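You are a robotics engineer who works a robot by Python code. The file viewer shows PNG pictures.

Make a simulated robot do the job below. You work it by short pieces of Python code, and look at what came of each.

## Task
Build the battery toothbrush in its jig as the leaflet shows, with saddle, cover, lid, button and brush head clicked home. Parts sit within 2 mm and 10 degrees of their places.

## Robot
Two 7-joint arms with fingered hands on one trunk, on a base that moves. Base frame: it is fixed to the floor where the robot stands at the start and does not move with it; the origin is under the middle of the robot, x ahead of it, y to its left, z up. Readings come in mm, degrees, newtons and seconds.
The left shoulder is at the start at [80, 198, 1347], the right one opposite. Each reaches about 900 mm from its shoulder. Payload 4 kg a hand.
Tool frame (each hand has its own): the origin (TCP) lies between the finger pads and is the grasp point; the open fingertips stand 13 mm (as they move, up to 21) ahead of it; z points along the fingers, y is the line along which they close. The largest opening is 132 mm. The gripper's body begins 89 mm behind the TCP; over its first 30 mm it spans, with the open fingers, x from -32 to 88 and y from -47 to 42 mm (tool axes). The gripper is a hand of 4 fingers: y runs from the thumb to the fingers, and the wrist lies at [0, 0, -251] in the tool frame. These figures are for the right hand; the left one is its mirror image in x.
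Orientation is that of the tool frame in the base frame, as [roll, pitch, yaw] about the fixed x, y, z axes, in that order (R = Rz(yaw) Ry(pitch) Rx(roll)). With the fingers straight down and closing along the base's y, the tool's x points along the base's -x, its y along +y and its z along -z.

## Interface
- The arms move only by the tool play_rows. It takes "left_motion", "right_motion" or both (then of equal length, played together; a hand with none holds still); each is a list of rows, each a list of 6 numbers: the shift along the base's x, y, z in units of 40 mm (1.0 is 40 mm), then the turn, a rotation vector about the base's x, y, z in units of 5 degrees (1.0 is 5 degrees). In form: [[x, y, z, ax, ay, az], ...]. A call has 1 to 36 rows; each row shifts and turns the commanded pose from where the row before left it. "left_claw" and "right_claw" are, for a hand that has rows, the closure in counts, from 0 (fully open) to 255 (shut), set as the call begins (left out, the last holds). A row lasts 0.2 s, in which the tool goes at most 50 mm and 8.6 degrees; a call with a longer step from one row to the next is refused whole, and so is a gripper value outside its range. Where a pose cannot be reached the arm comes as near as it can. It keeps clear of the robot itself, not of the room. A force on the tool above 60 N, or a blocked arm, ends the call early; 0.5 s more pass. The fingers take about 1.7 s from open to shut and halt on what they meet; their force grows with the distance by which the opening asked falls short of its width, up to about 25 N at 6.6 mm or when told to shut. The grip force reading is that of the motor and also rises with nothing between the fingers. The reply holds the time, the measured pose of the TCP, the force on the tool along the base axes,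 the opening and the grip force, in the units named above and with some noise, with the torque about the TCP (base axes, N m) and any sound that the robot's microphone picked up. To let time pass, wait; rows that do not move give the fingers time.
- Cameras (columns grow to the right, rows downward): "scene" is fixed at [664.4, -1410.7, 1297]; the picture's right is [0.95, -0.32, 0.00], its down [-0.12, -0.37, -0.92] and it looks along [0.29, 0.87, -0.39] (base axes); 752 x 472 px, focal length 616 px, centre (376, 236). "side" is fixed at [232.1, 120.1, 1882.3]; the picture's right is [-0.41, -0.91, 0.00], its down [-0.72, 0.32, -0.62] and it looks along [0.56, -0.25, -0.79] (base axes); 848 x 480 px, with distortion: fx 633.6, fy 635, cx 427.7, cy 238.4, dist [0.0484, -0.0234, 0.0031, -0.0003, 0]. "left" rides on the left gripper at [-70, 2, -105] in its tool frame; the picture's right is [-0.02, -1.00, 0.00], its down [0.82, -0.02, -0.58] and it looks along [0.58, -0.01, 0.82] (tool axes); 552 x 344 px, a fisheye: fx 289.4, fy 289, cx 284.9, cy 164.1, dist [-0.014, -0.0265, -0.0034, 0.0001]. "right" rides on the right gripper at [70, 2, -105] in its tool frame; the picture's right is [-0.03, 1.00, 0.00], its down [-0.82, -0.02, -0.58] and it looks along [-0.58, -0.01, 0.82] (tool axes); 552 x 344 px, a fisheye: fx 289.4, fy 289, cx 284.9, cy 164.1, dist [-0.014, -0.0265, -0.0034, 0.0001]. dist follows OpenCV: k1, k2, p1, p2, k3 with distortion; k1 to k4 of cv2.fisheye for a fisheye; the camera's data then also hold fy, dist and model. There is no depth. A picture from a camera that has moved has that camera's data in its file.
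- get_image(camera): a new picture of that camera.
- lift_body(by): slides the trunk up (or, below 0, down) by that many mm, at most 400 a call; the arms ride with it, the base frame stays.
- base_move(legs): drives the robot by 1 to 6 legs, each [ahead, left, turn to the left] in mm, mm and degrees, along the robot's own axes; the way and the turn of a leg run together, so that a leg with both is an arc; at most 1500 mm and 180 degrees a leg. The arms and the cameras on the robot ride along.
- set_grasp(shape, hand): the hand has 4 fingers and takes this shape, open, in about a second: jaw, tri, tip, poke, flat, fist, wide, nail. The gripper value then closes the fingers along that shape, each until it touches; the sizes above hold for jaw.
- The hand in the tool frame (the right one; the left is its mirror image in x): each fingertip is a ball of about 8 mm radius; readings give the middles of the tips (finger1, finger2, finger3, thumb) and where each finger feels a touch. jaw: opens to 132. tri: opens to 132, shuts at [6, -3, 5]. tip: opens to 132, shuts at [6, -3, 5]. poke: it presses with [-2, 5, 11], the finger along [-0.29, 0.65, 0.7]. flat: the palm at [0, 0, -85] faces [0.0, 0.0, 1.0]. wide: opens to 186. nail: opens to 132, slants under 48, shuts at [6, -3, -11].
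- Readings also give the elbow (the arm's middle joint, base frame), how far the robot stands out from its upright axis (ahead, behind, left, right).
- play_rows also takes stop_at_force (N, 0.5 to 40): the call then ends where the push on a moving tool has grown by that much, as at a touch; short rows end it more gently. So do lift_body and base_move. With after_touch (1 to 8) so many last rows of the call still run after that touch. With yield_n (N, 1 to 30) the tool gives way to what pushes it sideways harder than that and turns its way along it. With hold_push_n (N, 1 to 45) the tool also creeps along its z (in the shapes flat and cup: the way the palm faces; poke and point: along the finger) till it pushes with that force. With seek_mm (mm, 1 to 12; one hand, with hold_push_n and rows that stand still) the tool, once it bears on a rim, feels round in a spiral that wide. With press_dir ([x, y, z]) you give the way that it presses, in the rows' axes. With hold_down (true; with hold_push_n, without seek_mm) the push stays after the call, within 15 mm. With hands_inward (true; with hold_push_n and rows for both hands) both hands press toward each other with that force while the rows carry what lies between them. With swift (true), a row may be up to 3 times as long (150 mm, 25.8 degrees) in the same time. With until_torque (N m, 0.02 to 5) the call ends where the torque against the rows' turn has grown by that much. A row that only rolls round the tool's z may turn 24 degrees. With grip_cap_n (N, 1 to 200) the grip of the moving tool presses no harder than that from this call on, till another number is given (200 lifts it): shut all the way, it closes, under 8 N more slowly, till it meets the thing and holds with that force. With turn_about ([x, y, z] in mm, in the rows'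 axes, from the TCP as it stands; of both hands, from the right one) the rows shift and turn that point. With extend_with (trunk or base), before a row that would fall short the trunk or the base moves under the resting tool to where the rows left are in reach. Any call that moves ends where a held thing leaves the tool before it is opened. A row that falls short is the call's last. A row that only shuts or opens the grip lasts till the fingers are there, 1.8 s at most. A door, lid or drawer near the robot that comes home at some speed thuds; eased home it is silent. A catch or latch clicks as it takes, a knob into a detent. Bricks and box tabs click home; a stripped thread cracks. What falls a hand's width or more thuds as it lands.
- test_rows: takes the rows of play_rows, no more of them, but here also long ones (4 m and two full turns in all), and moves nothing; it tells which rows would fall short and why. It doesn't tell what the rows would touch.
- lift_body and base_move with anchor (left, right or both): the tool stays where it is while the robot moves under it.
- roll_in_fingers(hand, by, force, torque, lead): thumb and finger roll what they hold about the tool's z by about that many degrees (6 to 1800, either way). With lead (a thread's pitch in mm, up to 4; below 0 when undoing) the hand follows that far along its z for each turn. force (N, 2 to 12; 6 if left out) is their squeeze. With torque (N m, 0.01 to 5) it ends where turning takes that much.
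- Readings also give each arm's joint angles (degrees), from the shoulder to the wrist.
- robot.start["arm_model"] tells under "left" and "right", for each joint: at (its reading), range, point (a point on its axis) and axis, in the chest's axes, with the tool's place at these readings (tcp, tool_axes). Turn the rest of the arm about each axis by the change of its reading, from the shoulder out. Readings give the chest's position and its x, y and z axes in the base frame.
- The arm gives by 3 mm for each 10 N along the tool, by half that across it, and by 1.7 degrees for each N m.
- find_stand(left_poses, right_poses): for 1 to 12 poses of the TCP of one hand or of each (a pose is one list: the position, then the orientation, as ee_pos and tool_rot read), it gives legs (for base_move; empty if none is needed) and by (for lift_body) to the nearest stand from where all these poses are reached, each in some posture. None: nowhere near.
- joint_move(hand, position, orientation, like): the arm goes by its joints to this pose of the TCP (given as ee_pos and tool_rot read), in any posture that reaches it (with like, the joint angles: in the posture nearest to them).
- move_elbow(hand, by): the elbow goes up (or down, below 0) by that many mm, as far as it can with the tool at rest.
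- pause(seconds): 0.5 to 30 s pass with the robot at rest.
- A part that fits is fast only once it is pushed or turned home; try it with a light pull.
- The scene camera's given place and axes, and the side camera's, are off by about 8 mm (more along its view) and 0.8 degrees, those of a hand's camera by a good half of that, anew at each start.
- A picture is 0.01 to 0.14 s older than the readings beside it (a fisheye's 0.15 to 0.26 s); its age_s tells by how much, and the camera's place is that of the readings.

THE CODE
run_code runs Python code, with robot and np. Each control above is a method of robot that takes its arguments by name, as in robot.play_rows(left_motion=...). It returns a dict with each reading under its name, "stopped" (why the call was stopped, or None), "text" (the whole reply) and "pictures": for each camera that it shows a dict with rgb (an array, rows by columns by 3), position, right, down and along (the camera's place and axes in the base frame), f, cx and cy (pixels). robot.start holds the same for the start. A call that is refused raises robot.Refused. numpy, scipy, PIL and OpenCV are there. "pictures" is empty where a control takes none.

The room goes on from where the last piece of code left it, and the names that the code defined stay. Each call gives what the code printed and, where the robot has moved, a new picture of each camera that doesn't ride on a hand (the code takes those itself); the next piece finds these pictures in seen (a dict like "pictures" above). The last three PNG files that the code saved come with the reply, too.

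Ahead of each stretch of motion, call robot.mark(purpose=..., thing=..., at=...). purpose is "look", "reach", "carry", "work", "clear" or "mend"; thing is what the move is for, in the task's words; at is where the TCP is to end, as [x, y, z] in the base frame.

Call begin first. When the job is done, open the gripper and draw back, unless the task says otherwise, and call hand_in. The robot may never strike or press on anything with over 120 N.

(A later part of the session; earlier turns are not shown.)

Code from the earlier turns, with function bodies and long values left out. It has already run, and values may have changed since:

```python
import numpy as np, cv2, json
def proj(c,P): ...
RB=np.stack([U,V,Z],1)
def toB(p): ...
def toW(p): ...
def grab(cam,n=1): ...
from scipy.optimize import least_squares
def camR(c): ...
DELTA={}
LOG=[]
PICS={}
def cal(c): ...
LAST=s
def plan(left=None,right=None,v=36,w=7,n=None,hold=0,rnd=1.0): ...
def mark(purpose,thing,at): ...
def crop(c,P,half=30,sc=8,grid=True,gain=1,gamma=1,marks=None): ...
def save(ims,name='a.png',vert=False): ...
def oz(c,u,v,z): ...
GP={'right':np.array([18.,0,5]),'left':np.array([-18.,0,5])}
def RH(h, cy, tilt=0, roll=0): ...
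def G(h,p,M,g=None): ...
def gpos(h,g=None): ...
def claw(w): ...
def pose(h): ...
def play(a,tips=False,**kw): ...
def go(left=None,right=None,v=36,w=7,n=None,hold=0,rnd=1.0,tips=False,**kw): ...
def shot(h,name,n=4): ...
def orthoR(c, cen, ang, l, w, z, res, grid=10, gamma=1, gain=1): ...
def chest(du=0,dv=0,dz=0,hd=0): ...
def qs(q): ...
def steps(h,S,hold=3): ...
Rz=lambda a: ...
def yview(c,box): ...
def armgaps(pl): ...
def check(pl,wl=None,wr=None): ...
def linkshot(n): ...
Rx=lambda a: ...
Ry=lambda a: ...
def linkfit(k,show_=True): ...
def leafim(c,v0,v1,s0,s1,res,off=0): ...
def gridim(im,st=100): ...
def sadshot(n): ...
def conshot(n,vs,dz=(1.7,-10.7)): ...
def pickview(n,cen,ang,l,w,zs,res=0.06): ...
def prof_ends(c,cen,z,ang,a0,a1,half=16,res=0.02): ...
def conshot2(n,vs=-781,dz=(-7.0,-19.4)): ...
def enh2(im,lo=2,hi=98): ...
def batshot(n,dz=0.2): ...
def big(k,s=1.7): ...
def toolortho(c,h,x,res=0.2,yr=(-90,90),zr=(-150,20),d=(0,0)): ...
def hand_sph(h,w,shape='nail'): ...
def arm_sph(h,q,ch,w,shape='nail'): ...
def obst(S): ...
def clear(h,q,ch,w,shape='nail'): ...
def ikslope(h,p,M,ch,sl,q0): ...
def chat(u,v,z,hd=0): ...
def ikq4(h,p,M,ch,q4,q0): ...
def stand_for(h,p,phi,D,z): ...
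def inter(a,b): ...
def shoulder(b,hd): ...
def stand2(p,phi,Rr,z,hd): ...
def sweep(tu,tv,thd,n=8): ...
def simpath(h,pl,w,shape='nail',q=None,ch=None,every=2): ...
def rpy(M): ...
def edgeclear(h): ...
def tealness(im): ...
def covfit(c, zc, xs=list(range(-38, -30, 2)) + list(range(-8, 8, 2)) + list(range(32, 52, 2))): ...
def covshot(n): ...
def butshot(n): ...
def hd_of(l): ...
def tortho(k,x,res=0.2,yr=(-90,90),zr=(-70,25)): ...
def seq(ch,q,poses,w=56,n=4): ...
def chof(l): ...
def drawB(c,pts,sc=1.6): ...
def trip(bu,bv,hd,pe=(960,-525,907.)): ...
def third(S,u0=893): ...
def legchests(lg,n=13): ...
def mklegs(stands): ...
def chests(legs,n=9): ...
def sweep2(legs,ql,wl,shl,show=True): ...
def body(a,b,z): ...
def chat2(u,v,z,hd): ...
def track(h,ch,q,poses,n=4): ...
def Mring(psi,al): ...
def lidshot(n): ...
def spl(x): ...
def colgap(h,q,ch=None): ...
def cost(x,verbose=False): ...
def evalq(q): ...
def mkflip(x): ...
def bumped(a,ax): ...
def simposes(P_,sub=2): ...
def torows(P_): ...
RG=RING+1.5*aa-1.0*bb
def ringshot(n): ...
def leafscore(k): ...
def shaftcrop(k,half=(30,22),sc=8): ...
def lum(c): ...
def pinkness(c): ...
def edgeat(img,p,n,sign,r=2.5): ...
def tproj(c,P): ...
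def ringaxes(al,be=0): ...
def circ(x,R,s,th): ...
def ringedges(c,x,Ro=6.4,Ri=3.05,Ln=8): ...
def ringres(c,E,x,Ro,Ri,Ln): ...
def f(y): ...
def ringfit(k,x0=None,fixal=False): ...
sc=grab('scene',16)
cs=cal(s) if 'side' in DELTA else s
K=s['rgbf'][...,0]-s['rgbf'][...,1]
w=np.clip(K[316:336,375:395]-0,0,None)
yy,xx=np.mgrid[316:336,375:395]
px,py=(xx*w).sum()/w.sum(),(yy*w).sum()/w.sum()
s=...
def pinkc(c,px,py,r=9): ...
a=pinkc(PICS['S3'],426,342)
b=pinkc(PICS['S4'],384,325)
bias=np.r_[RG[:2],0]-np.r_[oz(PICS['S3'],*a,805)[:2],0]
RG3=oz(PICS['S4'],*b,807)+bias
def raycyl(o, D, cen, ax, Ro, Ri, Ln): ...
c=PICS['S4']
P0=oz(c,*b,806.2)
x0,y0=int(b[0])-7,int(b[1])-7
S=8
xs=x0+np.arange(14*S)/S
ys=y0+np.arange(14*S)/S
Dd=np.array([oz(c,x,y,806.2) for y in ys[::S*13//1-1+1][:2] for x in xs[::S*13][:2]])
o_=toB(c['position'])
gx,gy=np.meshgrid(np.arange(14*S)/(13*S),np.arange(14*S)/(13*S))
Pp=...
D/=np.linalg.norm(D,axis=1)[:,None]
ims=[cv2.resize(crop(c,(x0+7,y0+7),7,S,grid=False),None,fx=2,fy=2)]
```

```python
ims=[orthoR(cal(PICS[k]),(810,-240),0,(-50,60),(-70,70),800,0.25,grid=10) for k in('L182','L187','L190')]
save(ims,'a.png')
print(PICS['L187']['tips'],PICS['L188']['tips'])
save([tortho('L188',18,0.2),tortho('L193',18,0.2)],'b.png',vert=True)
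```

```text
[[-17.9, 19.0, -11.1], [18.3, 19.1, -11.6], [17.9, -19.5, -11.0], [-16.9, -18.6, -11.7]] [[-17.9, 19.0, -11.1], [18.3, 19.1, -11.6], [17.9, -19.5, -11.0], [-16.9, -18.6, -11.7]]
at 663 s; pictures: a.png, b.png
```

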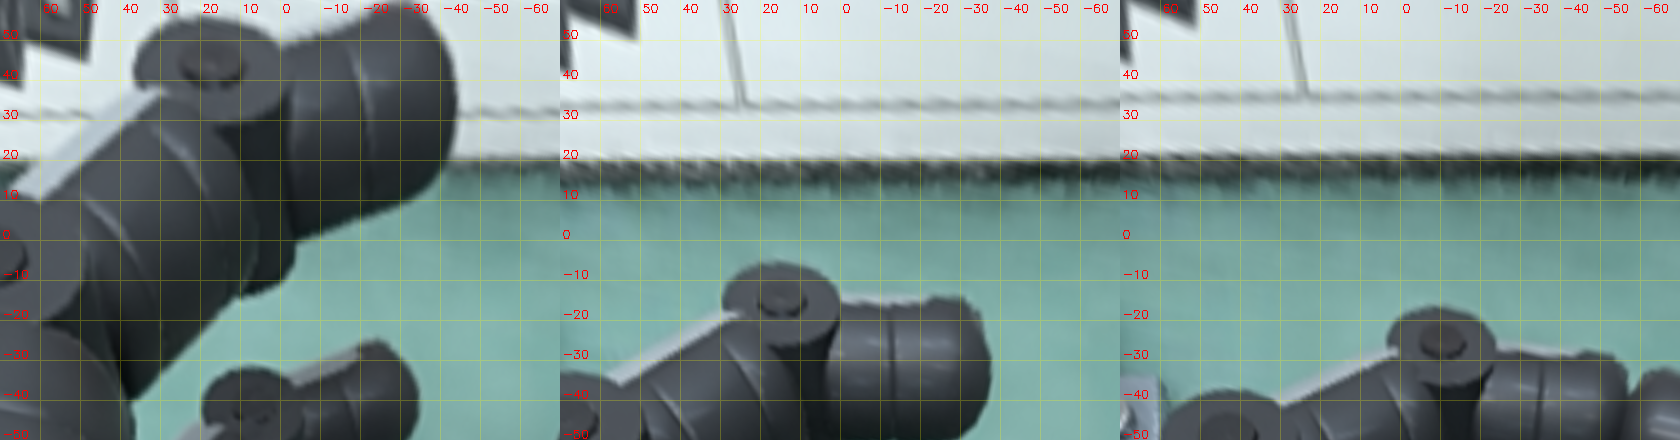

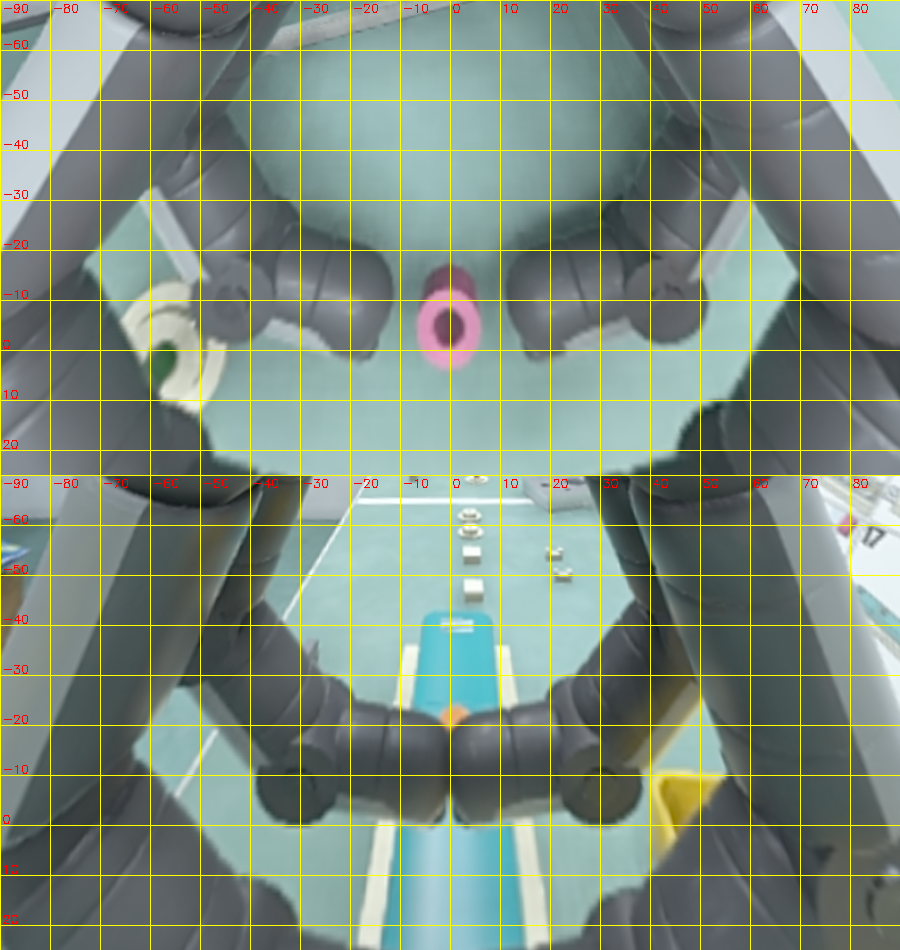

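```python
NB=np.array([18,0,-3.1]);GP['left']=NB
Mp=RH('left',197)
WL=[G('left',(775,-600,895),RH('left',240)),G('left',(790,-380,880),RH('left',208)),G('left',(803,-260,862),Mp),G('left',(807,-239,842),Mp)]
pl=plan(left=WL,v=36,w=7,hold=3);check(pl,wl=20)
q=simpath('left',pl,20,every=2)
Q,e=track('left',chest(),q,[G('left',(807,-239,842),Mp),G('left',(809,-238,800),Mp)]);print(e,qs(Q[-1]))
```

```text
23 rows; every row is in reach
 hands 200 arms (279, '  44   17   16   54   33 -105  -84', '  40  -33   64   67  139  121  -81')
  left tray 46.5 leaf 28
0 [ 765. -859.  871.]  -43   -4   42   54   36 -114   81 0.0 {'arm_gm': 425, 'arm_tb': 269, 'arm_wall': 329, 'h_gm': 155, 'h_gus': 546, 'h_wall': 315, 'zmin': 1060}
2 [ 765. -798.  876.]  -36  -13   45   63   38 -118   68 0.0 {'arm_gm': 404, 'arm_tb': 272, 'arm_wall': 329, 'h_gm': 156, 'h_gus': 491, 'h_wall': 313, 'zmin': 1055}
4 [ 766. -727.  882.]  -27  -21   46   72   40 -120   51 0.0 {'arm_gm': 358, 'arm_tb': 275, 'arm_wall': 329, 'h_gm': 158, 'h_gus': 427, 'h_wall': 312, 'zmin': 1053}
6 [ 766. -657.  888.]  -15  -26   46   79   42 -123   32 0.0 {'arm_gm': 301, 'arm_tb': 278, 'arm_wall': 329, 'h_gm': 160, 'h_gus': 365, 'h_wall': 312, 'zmin': 1053}
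8 [ 767. -587.  890.]   -2  -27   44   83   43 -124   11 0.0 {'arm_gm': 250, 'arm_tb': 278, 'arm_wall': 327, 'h_gm': 161, 'h_gus': 306, 'h_wall': 312, 'zmin': 1051}
10 [ 770. -516.  885.]   10  -24   41   83   43 -124  -11 0.0 {'arm_gm': 205, 'arm_tb': 284, 'arm_wall': 325, 'h_gm': 130, 'h_gus': 251, 'h_wall': 313, 'zmin': 1047}
12 [ 772. -446.  881.]   22  -18   37   80   43 -123  -33 0.0 {'arm_gm': 175, 'arm_tb': 305, 'arm_wall': 322, 'h_gm': 83, 'h_gus': 203, 'h_wall': 315, 'zmin': 1043}
14 [ 776. -376.  875.]   31   -9   32   75   42 -121  -53 0.0 {'arm_gm': 162, 'arm_tb': 337, 'arm_wall': 318, 'h_gm': 53, 'h_gus': 168, 'h_wall': 317, 'zmin': 1042}
16 [ 782. -306.  865.]   39    2   26   67   39 -117  -70 0.0 {'arm_gm': 152, 'arm_tb': 374, 'arm_wall': 312, 'h_gm': 45, 'h_gus': 148, 'h_wall': 315, 'zmin': 1044}
18 [ 789. -251.  844.]   44   15   18   56   34 -107  -83 0.0 {'arm_gm': 136, 'arm_tb': 404, 'arm_wall': 305, 'h_gm': 30, 'h_gus': 150, 'h_wall': 311, 'zmin': 1046}
20 [ 790. -244.  839.]   44   17   16   54   33 -105  -84 0.0 {'arm_gm': 132, 'arm_tb': 407, 'arm_wall': 304, 'h_gm': 27, 'h_gus': 150, 'h_wall': 310, 'zmin': 1042}
22 [ 790. -244.  839.]   44   17   16   54   33 -105  -84 0.0 {'arm_gm': 132, 'arm_tb': 407, 'arm_wall': 304, 'h_gm': 27, 'h_gus': 150, 'h_wall': 310, 'zmin': 1042}
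3.072925126914799e-05   44   23    9   47   28  -94  -89
at 663 s; pictures: scene, side
```

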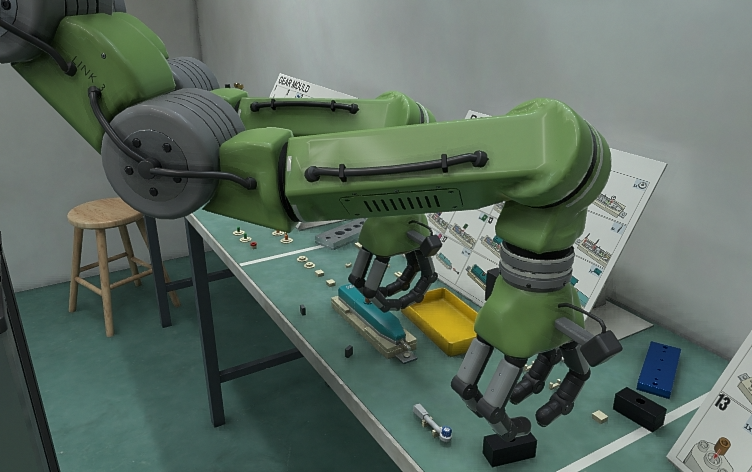

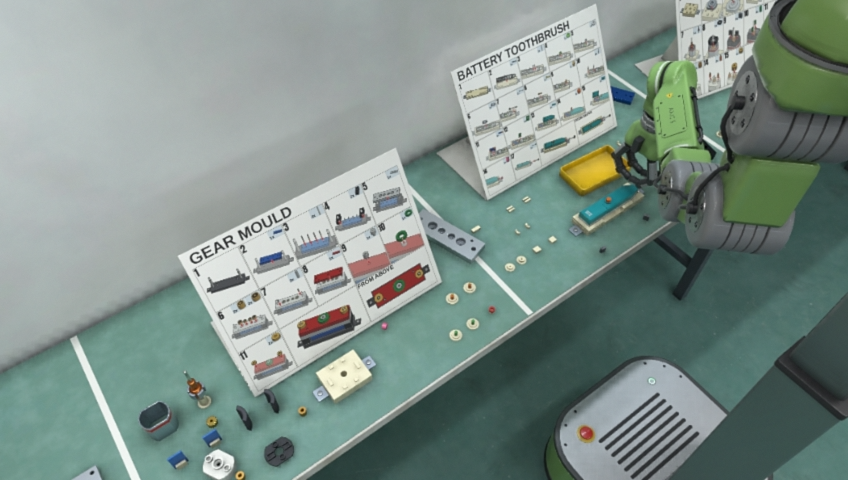

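```python
mark('mend','pink ring',(790,-244,839))
r=play(pl,tips=True,left_claw=claw(19))
c=shot('left','L194',10)
save([big('L194',2)],'a.png');save([orthoR(c,(790,-230),0,(-60,60),(-70,70),800,0.2,grid=10),orthoR(c,(809,-238),0,(-20,20),(-20,20),806.2,0.07,grid=5)],'b.png')
```

```text
t 668.4 stopped None ['stops so far: 1']
  left G [ 808.52 -239.54  842.5 ] ypr [17.  -0.3 -0. ] inn [1.6, -0.6, 0.7] F [ 0.2  0.3 -0.2] T [0.   0.01 0.  ] w 18.6 g 0.1 q [  44   15   20   52   33 -106  -84] touch None
   tips [[-18.1, 18.1, -10.8], [18.2, 17.2, -10.7], [17.8, -17.8, -11.4], [-18.1, -17.2, -11.1]]
at 668 s; pictures: scene, side, a.png, b.png
```

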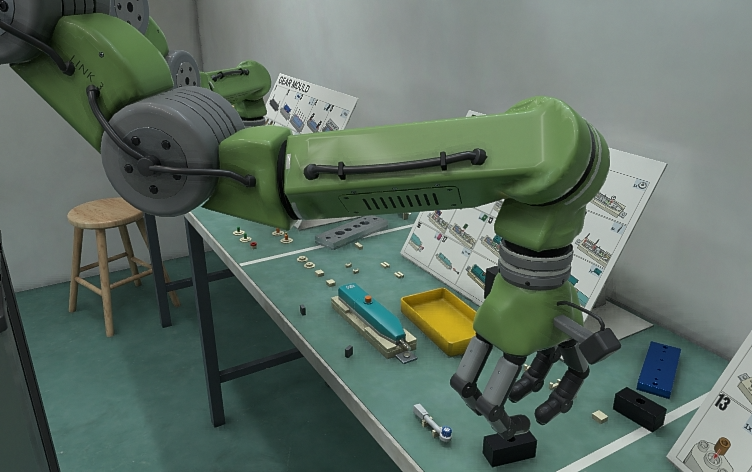

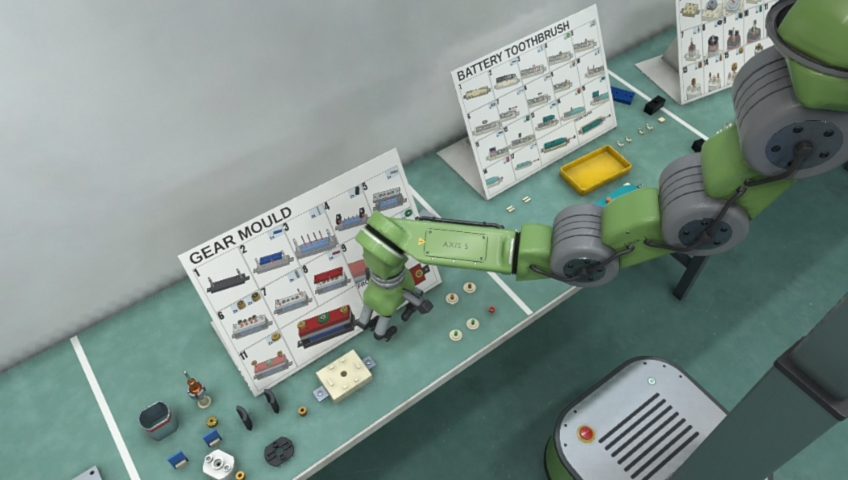

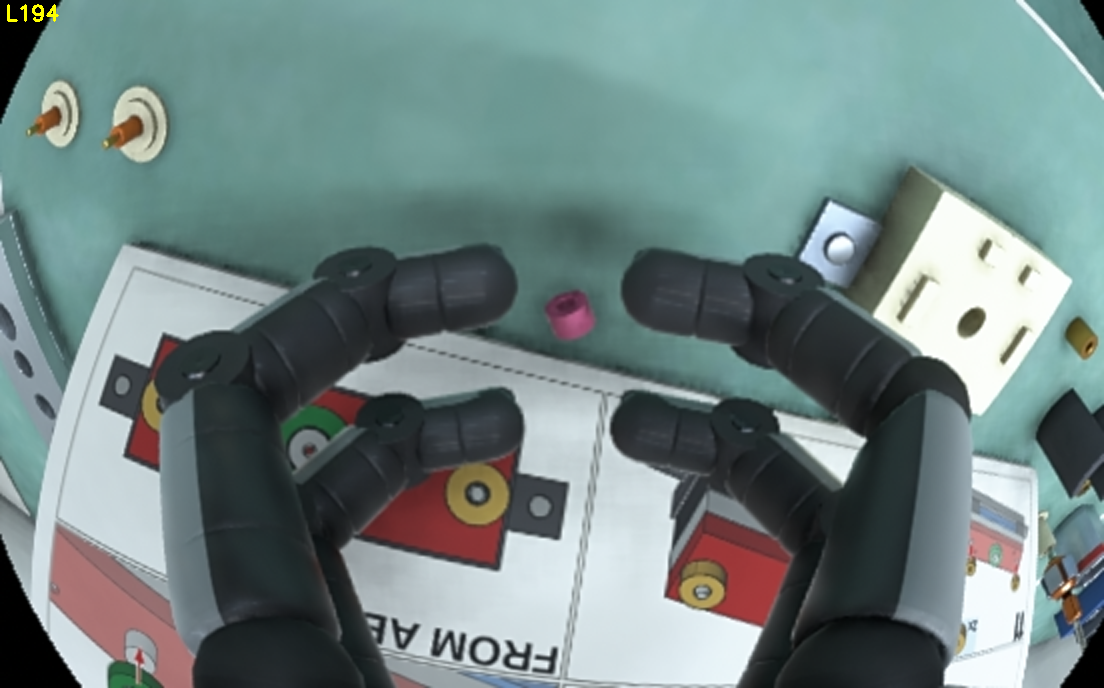

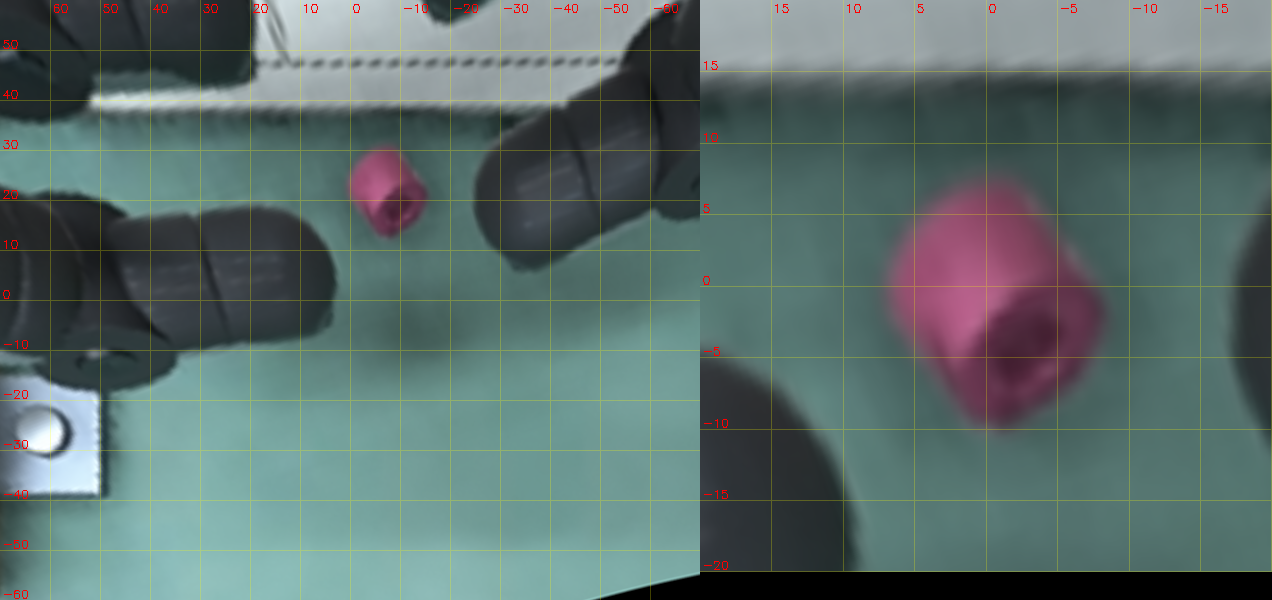

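```python
def rays(c,x0,y0,nx,ny,S):
    xs=x0+(np.arange(nx*S)+.5)/S-.5;ys=y0+(np.arange(ny*S)+.5)/S-.5;X,Y=np.meshgrid(xs,ys)
    a=(X-c['cx'])/c['f'];b=(Y-c['cy'])/c['fy'];rd=np.hypot(a,b)+1e-12;th=rd.copy();k=c['dist']
    for i in range(8): th=rd/(1+k[0]*th**2+k[1]*th**4+k[2]*th**6+k[3]*th**8)
    d=np.stack([np.sin(th)*a/rd,np.sin(th)*b/rd,np.cos(th)],-1).reshape(-1,3)@camR(c).T
    return toB(c['position']),d@RB
def azel(az,el=0): return np.array([np.cos(np.radians(az))*np.cos(np.radians(el)),np.sin(np.radians(az))*np.cos(np.radians(el)),np.sin(np.radians(el))])
def fitlying(c,x0,half=20,S=4,show='b.png',zc=806.2):
    q=proj(c,toW([x0[0],x0[1],zc]))[0];X0,Y0=int(q[0])-half,int(q[1])-half;n=2*half
    o,D=rays(c,X0,Y0,n,n,S);I=c['rgbf'][Y0:Y0+n,X0:X0+n]
    def feats(x):
        T,N,Kd=raycyl(o,D,np.array([x[0],x[1],zc]),azel(x[2]),6.2,3.15,7.8);m=np.isfinite(T)
        F=[~m,Kd==1,Kd==2,Kd==3]+[(Kd==1)*N[:,2],(Kd==1)*(N@azel(x0[2]+90))]
        F=[cv2.GaussianBlur(f.astype(np.float32).reshape(n*S,n*S),(0,0),0.8*S).reshape(n,S,n,S).mean((1,3)).ravel() for f in F]
        return np.stack(F,1)
    ch=np.stack([I[...,0]-I[...,1],0.5*lum({'rgbf':I})],-1).reshape(-1,2)
    def res(x):
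        F=feats(x);w=(cv2.dilate((F[:,0]<0.9).reshape(n,n).astype(np.uint8),np.ones((5,5)))>0).ravel() if False else W
        co=np.linalg.lstsq(F[w],ch[w],rcond=None)[0];return (F@co-ch)[w].ravel()
    x=np.array(x0,float)
    for it in range(2):
        W=(cv2.dilate((feats(x)[:,0]<0.9).reshape(n,n).astype(np.uint8),np.ones((5,5)))>0).ravel()
        for k in range(6):
            r0=res(x);J=np.stack([(res(x+d)-res(x-d))/(2*d.sum()) for d in np.diag([.15,.15,1.5])],1);x=x-np.linalg.lstsq(J,r0,rcond=None)[0]
    if show:
        im=crop(c,(X0+half,Y0+half),half,14,gamma=0.8);ax=azel(x[2]);e=azel(x[2]+90);th=np.radians(np.arange(0,360,6))
        for R in(6.2,3.15):
            for s in(-3.9,3.9):
                P=np.array([x[0],x[1],zc])+s*ax+R*(np.cos(th)[:,None]*e+np.sin(th)[:,None]*np.array([0,0,1.]))
                for a in proj(c,toW(P)): cv2.circle(im,(int((a[0]-X0)*14),int((a[1]-Y0)*14)),1,(255,255,0) if s<0 else (0,255,255),-1)
        save([im],show)
    return x,np.sqrt(np.mean(res(x)**2))
x,e=fitlying(c,[807.8,-238.6,34]);print(x,e);RG3=x
def f(y):
    h,yl,zl,yr,zr=y
    P=np.array([[-18-h,yl,zl],[18-h,yl,zl],[-18-h,yr,zr],[18-h,yr,zr]]);return (tproj(c,P)-np.array([[177.5,132.3],[196.5,205.3],[391,134.8],[372,207]])).ravel()
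o=least_squares(f,[9,38,-16,-38,-16]);print(o.x.round(1),o.fun.round(1))
o=least_squares(lambda y:(tproj(c,[-18-10,y[0],y[1]])[0]-[101,180.5]),[57,-40]);print(o.x)
```

```text
crop origin 264 137 scale 14
[ 807.54 -238.83   36.58] 3.8783356819764325
[  8.2  37.6 -16.3 -38.8 -15.8] [ 1.3 -0.1 -1.5  0.3 -0.1 -0.1  0.2  0.1]
[ 53.49 -47.19]
at 668 s; pictures: b.png
```

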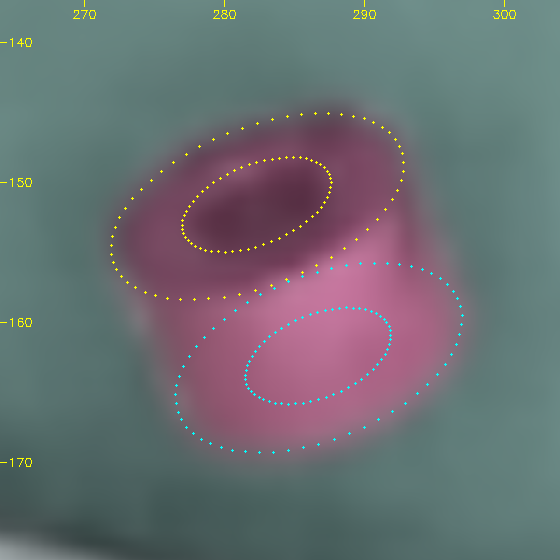

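```python
RC=np.array([18,0,-8.6]);GP['left']=RC
Mp=RH('left',204,0,4);RP=np.array([RG3[0],RG3[1],806.2])
def leafclr(p,M,yt):
    n=np.array([-.867,0,.498]);P0=np.array([827.3,0,801.7]);o=[]
    for y,z,hl,r in ((yt+20.5,-16,8.2,7.2),(55+(yt-17.6)*.6,-44,10,9),(50,-95,12,14)):
        d=[]
        for s in(1,-1):
            P=p+M@np.array([18,s*y,z]);k=abs(n@M[:,0]);d.append((P-P0)@n-hl*k-r*np.sqrt(1-k*k))
        o.append(round(min(d),1))
    return o
print(leafclr(*G('left',RP,Mp),15.5),leafclr(*G('left',RP,Mp),12.5))
mark('mend','pink ring',G('left',RP+[0,0,15],Mp)[0])
r=go(left=[G('left',RP+[-1,0.3,15],Mp)],v=12,w=3,hold=3,left_claw=claw(15.5),tips=True)
c=shot('left','L195',10);x,e=fitlying(c,RG3);print(x,e)
p,M=c['tool'];print('ring in tool',(M.T@(np.r_[x[:2],806.2]-p)).round(2));save([big('L195',2)],'a.png')
```

```text
[np.float64(0.9), np.float64(7.4), np.float64(30.5)] [np.float64(1.9), np.float64(7.9), np.float64(30.5)]
t 670.1 stopped None ['stops so far: 1']
  left G [ 805.7  -238.22  820.43] ypr [23.8  1.7 -3.6] inn [-1.7, 0.8, -1.6] F [ 0.2 -0.7 -0.2] T [-0.03  0.01  0.02] w 15.3 g 0.2 q [ 46  18  16  47  34 -99 -83] touch None
   tips [[-17.9, 15.4, -11.3], [17.6, 15.2, -10.9], [17.9, -16.6, -11.2], [-17.6, -16.0, -11.1]]
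crop origin 261 171 scale 14
[ 807.16 -237.38   36.18] 4.533168137317156
ring in tool [19.65 -1.16  5.58]
at 670 s; pictures: scene, side, b.png, a.png
```

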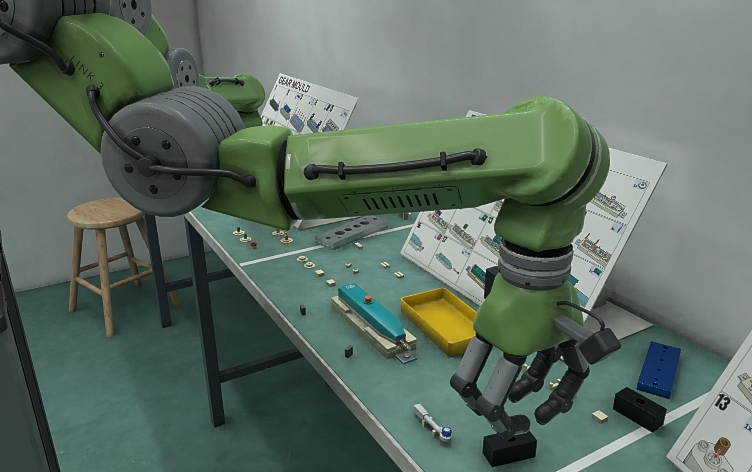

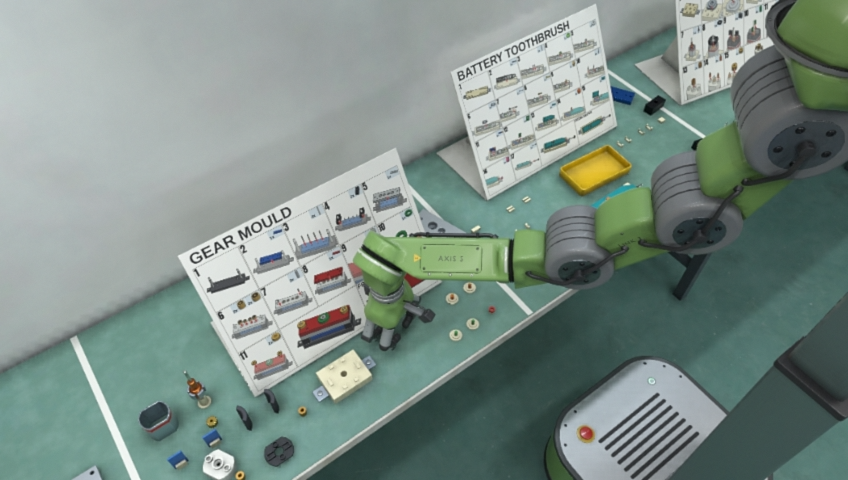

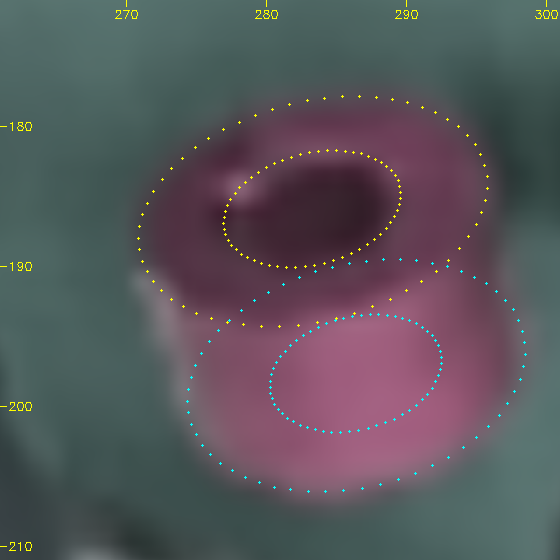

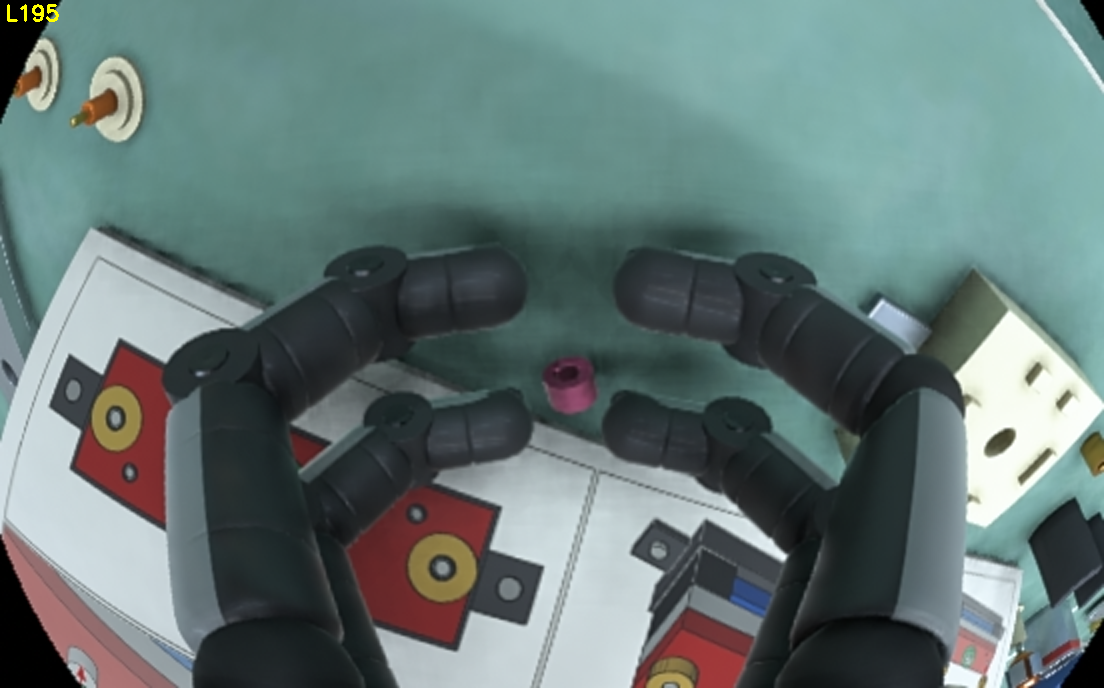

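```python
RG3=x;RP=np.array([x[0]-.3,x[1]+.7,806.2]);d=RP+[0,0,3]-gpos('left');print(d)
mark('mend','pink ring',G('left',RP,Mp)[0])
r=play(steps('left',[[d[0]*.6,d[1]*.6,d[2]*.35],[d[0]*.4,d[1]*.4,d[2]*.35],[0,0,d[2]*.2],[0,0,d[2]*.1]],hold=3),tips=True)
c=shot('left','L196',10);x,e=fitlying(c,RG3,half=17);print(x,e)
p,M=c['tool'];print('ring in tool',(M.T@(np.r_[x[:2],806.2]-p)).round(2));save([big('L196',2)],'a.png')
```

```text
[  1.15   1.54 -11.23]
t 671.6 stopped None ['stops so far: 1']
  left G [ 807.27 -236.89  809.37] ypr [23.8  1.7 -3.6] inn [1.2, -0.6, 0.5] F [-0.  -0.1  0. ] T [ 0.01 -0.01  0.03] w 15.3 g 0.0 q [ 46  20  14  44  33 -96 -84] touch None
   tips [[-17.9, 15.4, -11.3], [17.6, 15.2, -10.9], [17.9, -16.6, -11.2], [-17.6, -16.0, -11.1]]
crop origin 265 187 scale 14
[ 805.92 -237.23   35.7 ] 4.55593037188222
ring in tool [16.62 -0.44 -5.46]
at 672 s; pictures: scene, side, b.png, a.png
```

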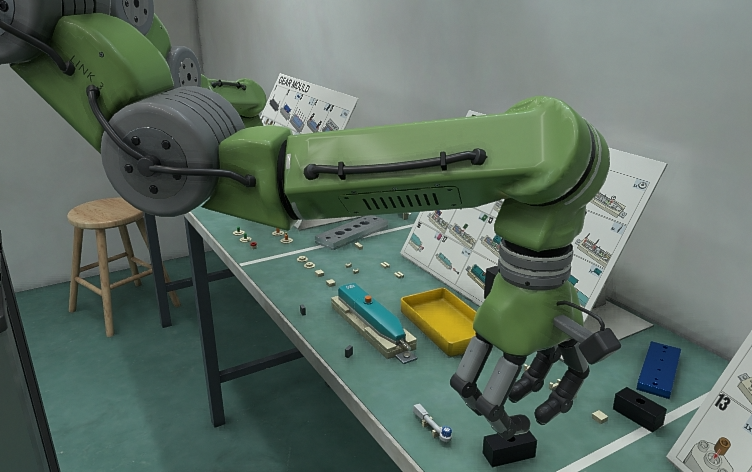

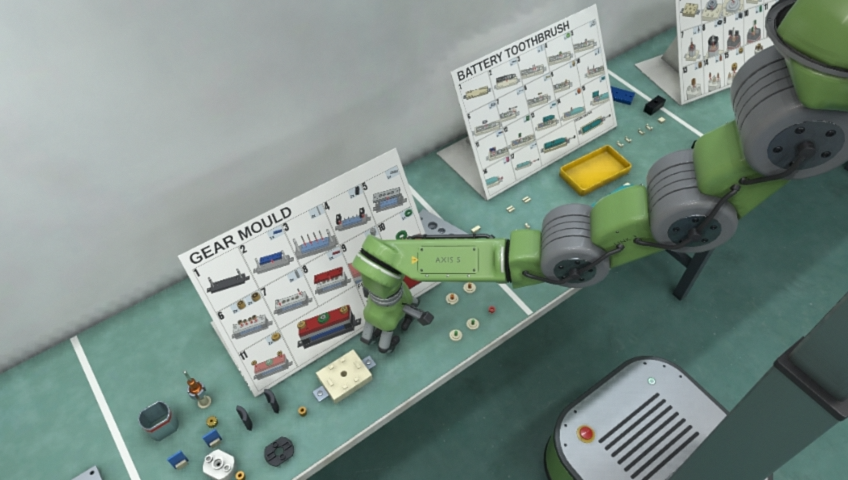

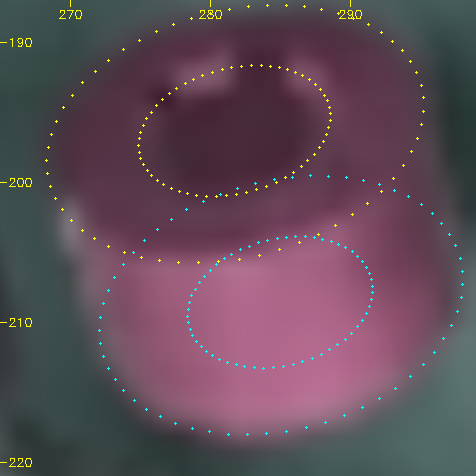

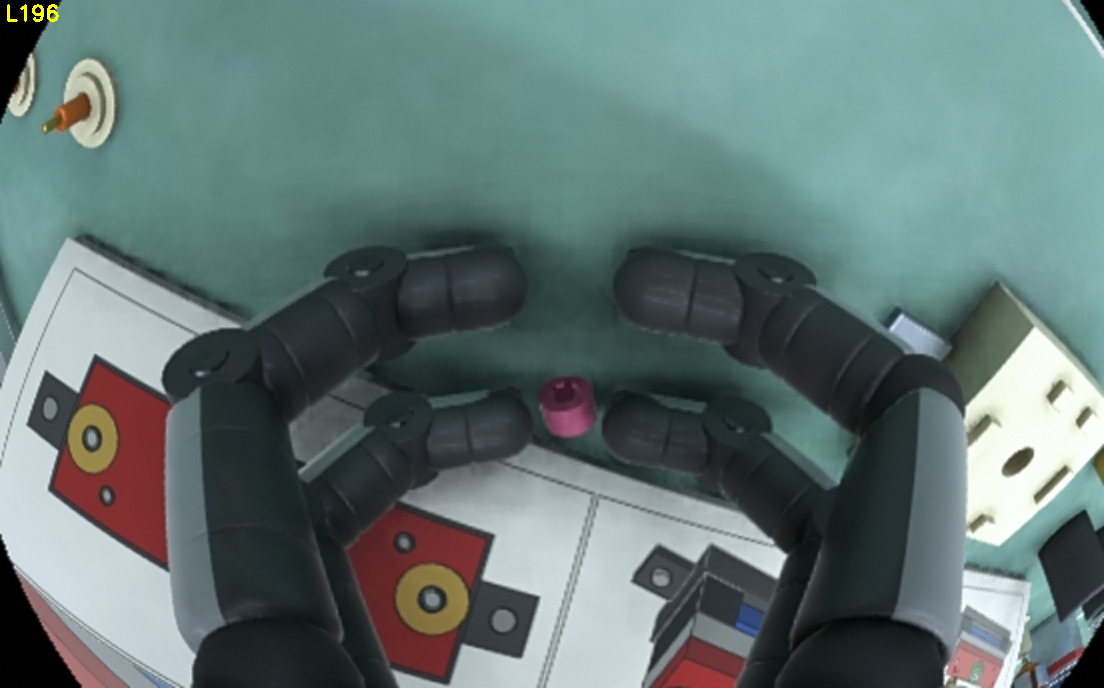

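```python
a_=azel(24);d=-1.4*a_
r=play(steps('left',[[d[0]*.6,d[1]*.6,-1.2],[d[0]*.4,d[1]*.4,-1.0],[0,0,-.7]],hold=3),tips=True)
c=shot('left','L197',10);x,e=fitlying(c,x,half=19);print(x,e)
p,M=c['tool'];print('ring in tool',(M.T@(np.r_[x[:2],806.2]-p)).round(2));save([big('L197',2)],'a.png')
```

```text
t 672.9 stopped None ['stops so far: 1']
  left G [ 805.77 -237.53  806.61] ypr [23.8  1.7 -3.5] inn [-0.8, -0.2, 0.5] F [ 0.3 -0.2 -0. ] T [ 0.02  0.02 -0.01] w 15.3 g 0.0 q [ 46  20  14  44  33 -96 -84] touch None
   tips [[-17.9, 15.4, -11.3], [17.6, 15.2, -10.9], [17.9, -16.6, -11.2], [-17.6, -16.0, -11.1]]
crop origin 263 190 scale 14
[ 805.84 -237.58   35.09] 5.515177789782405
ring in tool [18.04  0.05 -8.18]
at 673 s; pictures: scene, side, b.png, a.png
```

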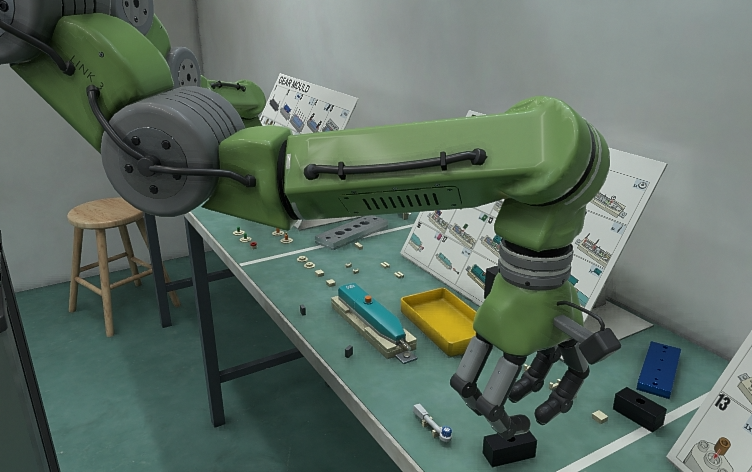

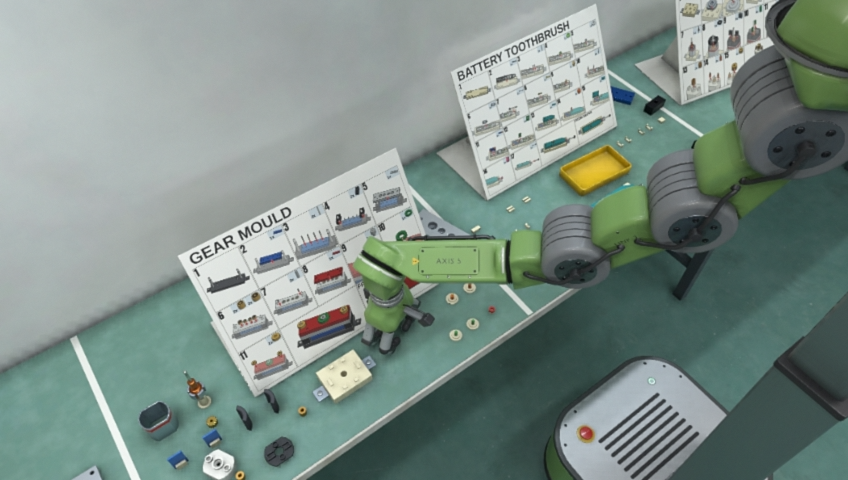

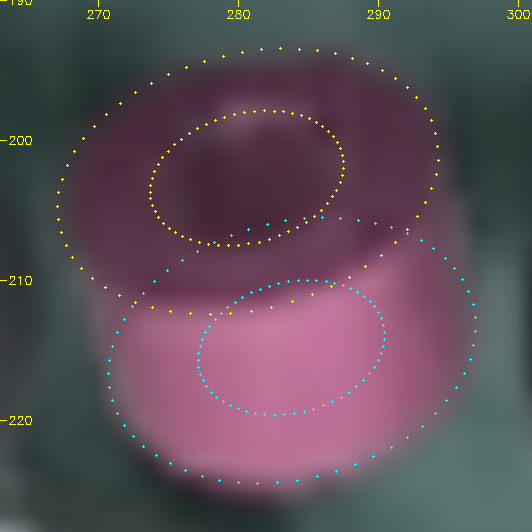

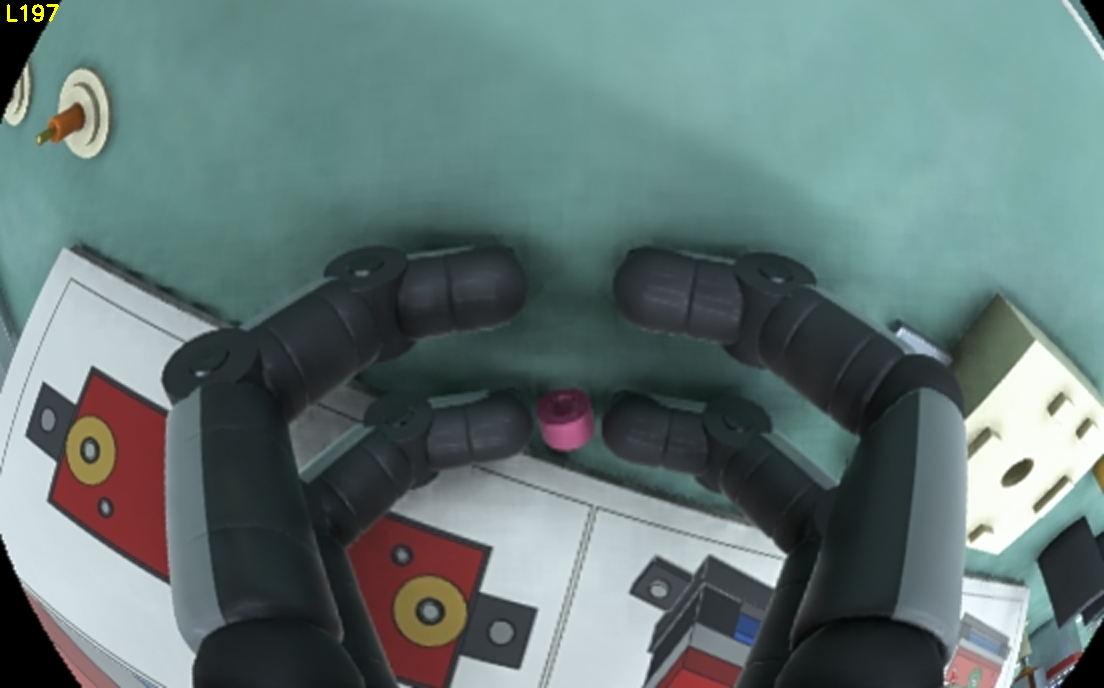

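```python
r=play({'left_motion':[[0.]*6]*6},tips=True,left_claw=255,grip_cap_n=5)
c=shot('left','L198',10);x,e=fitlying(c,[x[0],x[1],28],half=19);print(x,e)
p,M=c['tool'];print('ring in tool',(M.T@(np.r_[x[:2],806.2]-p)).round(2));save([big('L198',2)],'a.png')
```

```text
t 674.9 stopped None ['stops so far: 1']
  left G [ 805.77 -237.53  806.61] ypr [23.8  1.7 -3.5] inn [-0.6, -0.3, 0.9] F [-0.1  0.   0.5] T [0.01 0.01 0.01] w 1.0 g 5.5 q [ 46  20  14  44  33 -96 -84] touch [None, [17.8, 5.9, -7.7], [19.9, -6.3, -10.0], None]
   tips [[-18.9, 5.2, -11.0], [17.3, 10.7, -11.4], [17.6, -10.8, -11.3], [-17.7, -7.5, -10.9]]
crop origin 263 189 scale 14
[ 805.   -237.5    25.22] 6.564822338509597
ring in tool [17.31 -0.36 -8.21]
at 675 s; pictures: scene, side, b.png, a.png
```

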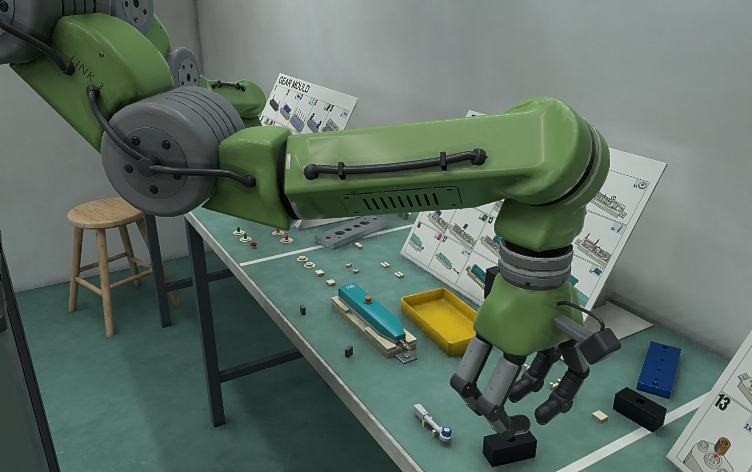

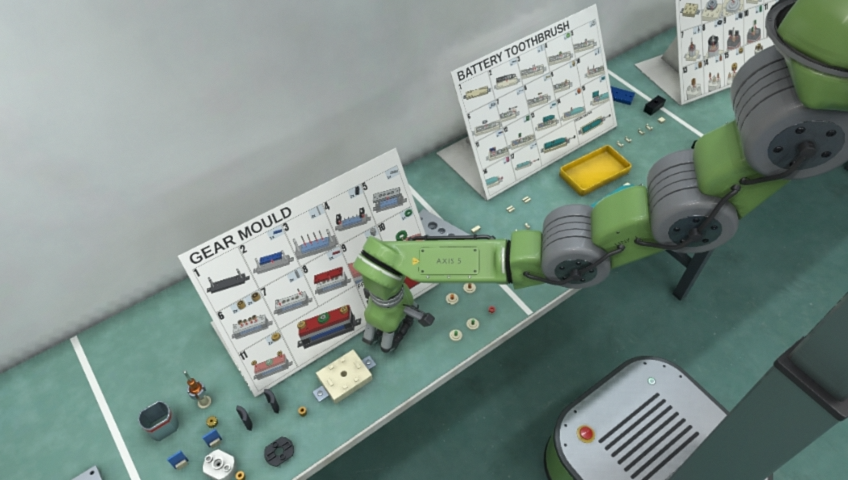

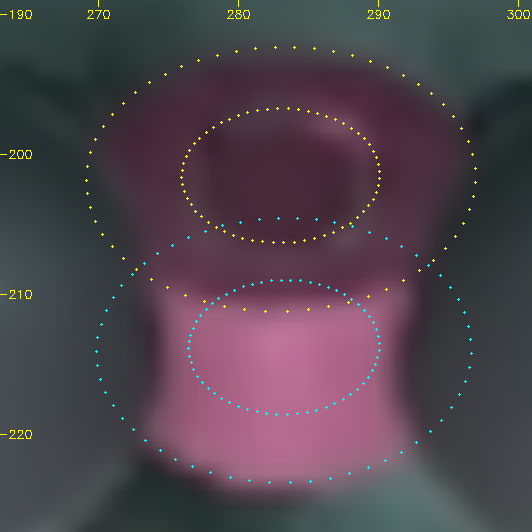

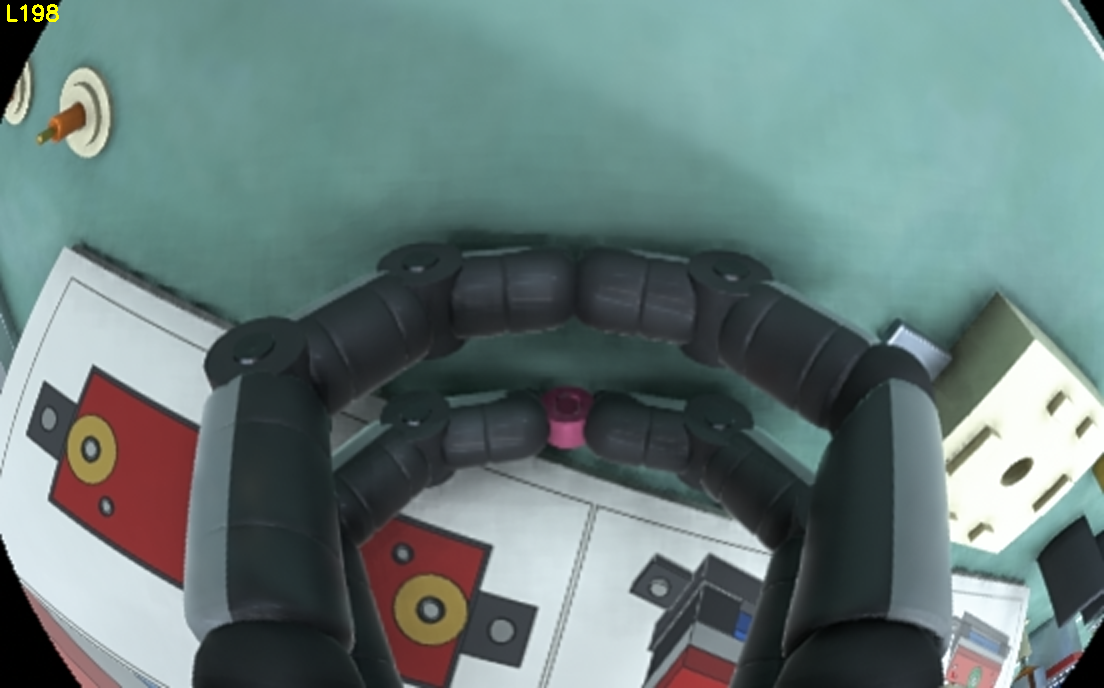

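```python
mark('carry','pink ring',pose('left')[0]+[-2,0,6])
r=play(steps('left',[[0,0,2],[-1,0,2],[-1,0,2]],hold=4),tips=True)
c=shot('left','L199',10)
save([crop(cal(PICS[k]),(284,205),(24,24),12,gamma=0.7) for k in('L198','L199')],'a.png')
```

```text
t 676.4 stopped None ['stops so far: 1']
  left G [ 803.48 -237.36  812.8 ] ypr [23.7  1.7 -3.5] inn [-1.3, 0.8, 0.9] F [ 0.1 -0.4 -0. ] T [0.02 0.01 0.  ] w 1.2 g 4.3 q [ 46  19  15  46  33 -97 -84] touch [None, [18.0, 5.1, -7.3], [18.2, -4.2, -8.3], None]
   tips [[-18.9, 5.2, -11.0], [17.3, 10.7, -11.4], [17.6, -10.8, -11.3], [-17.7, -7.5, -10.9]]
crop origin 260 181 scale 12
crop origin 260 181 scale 12
at 676 s; pictures: scene, side, a.png
```

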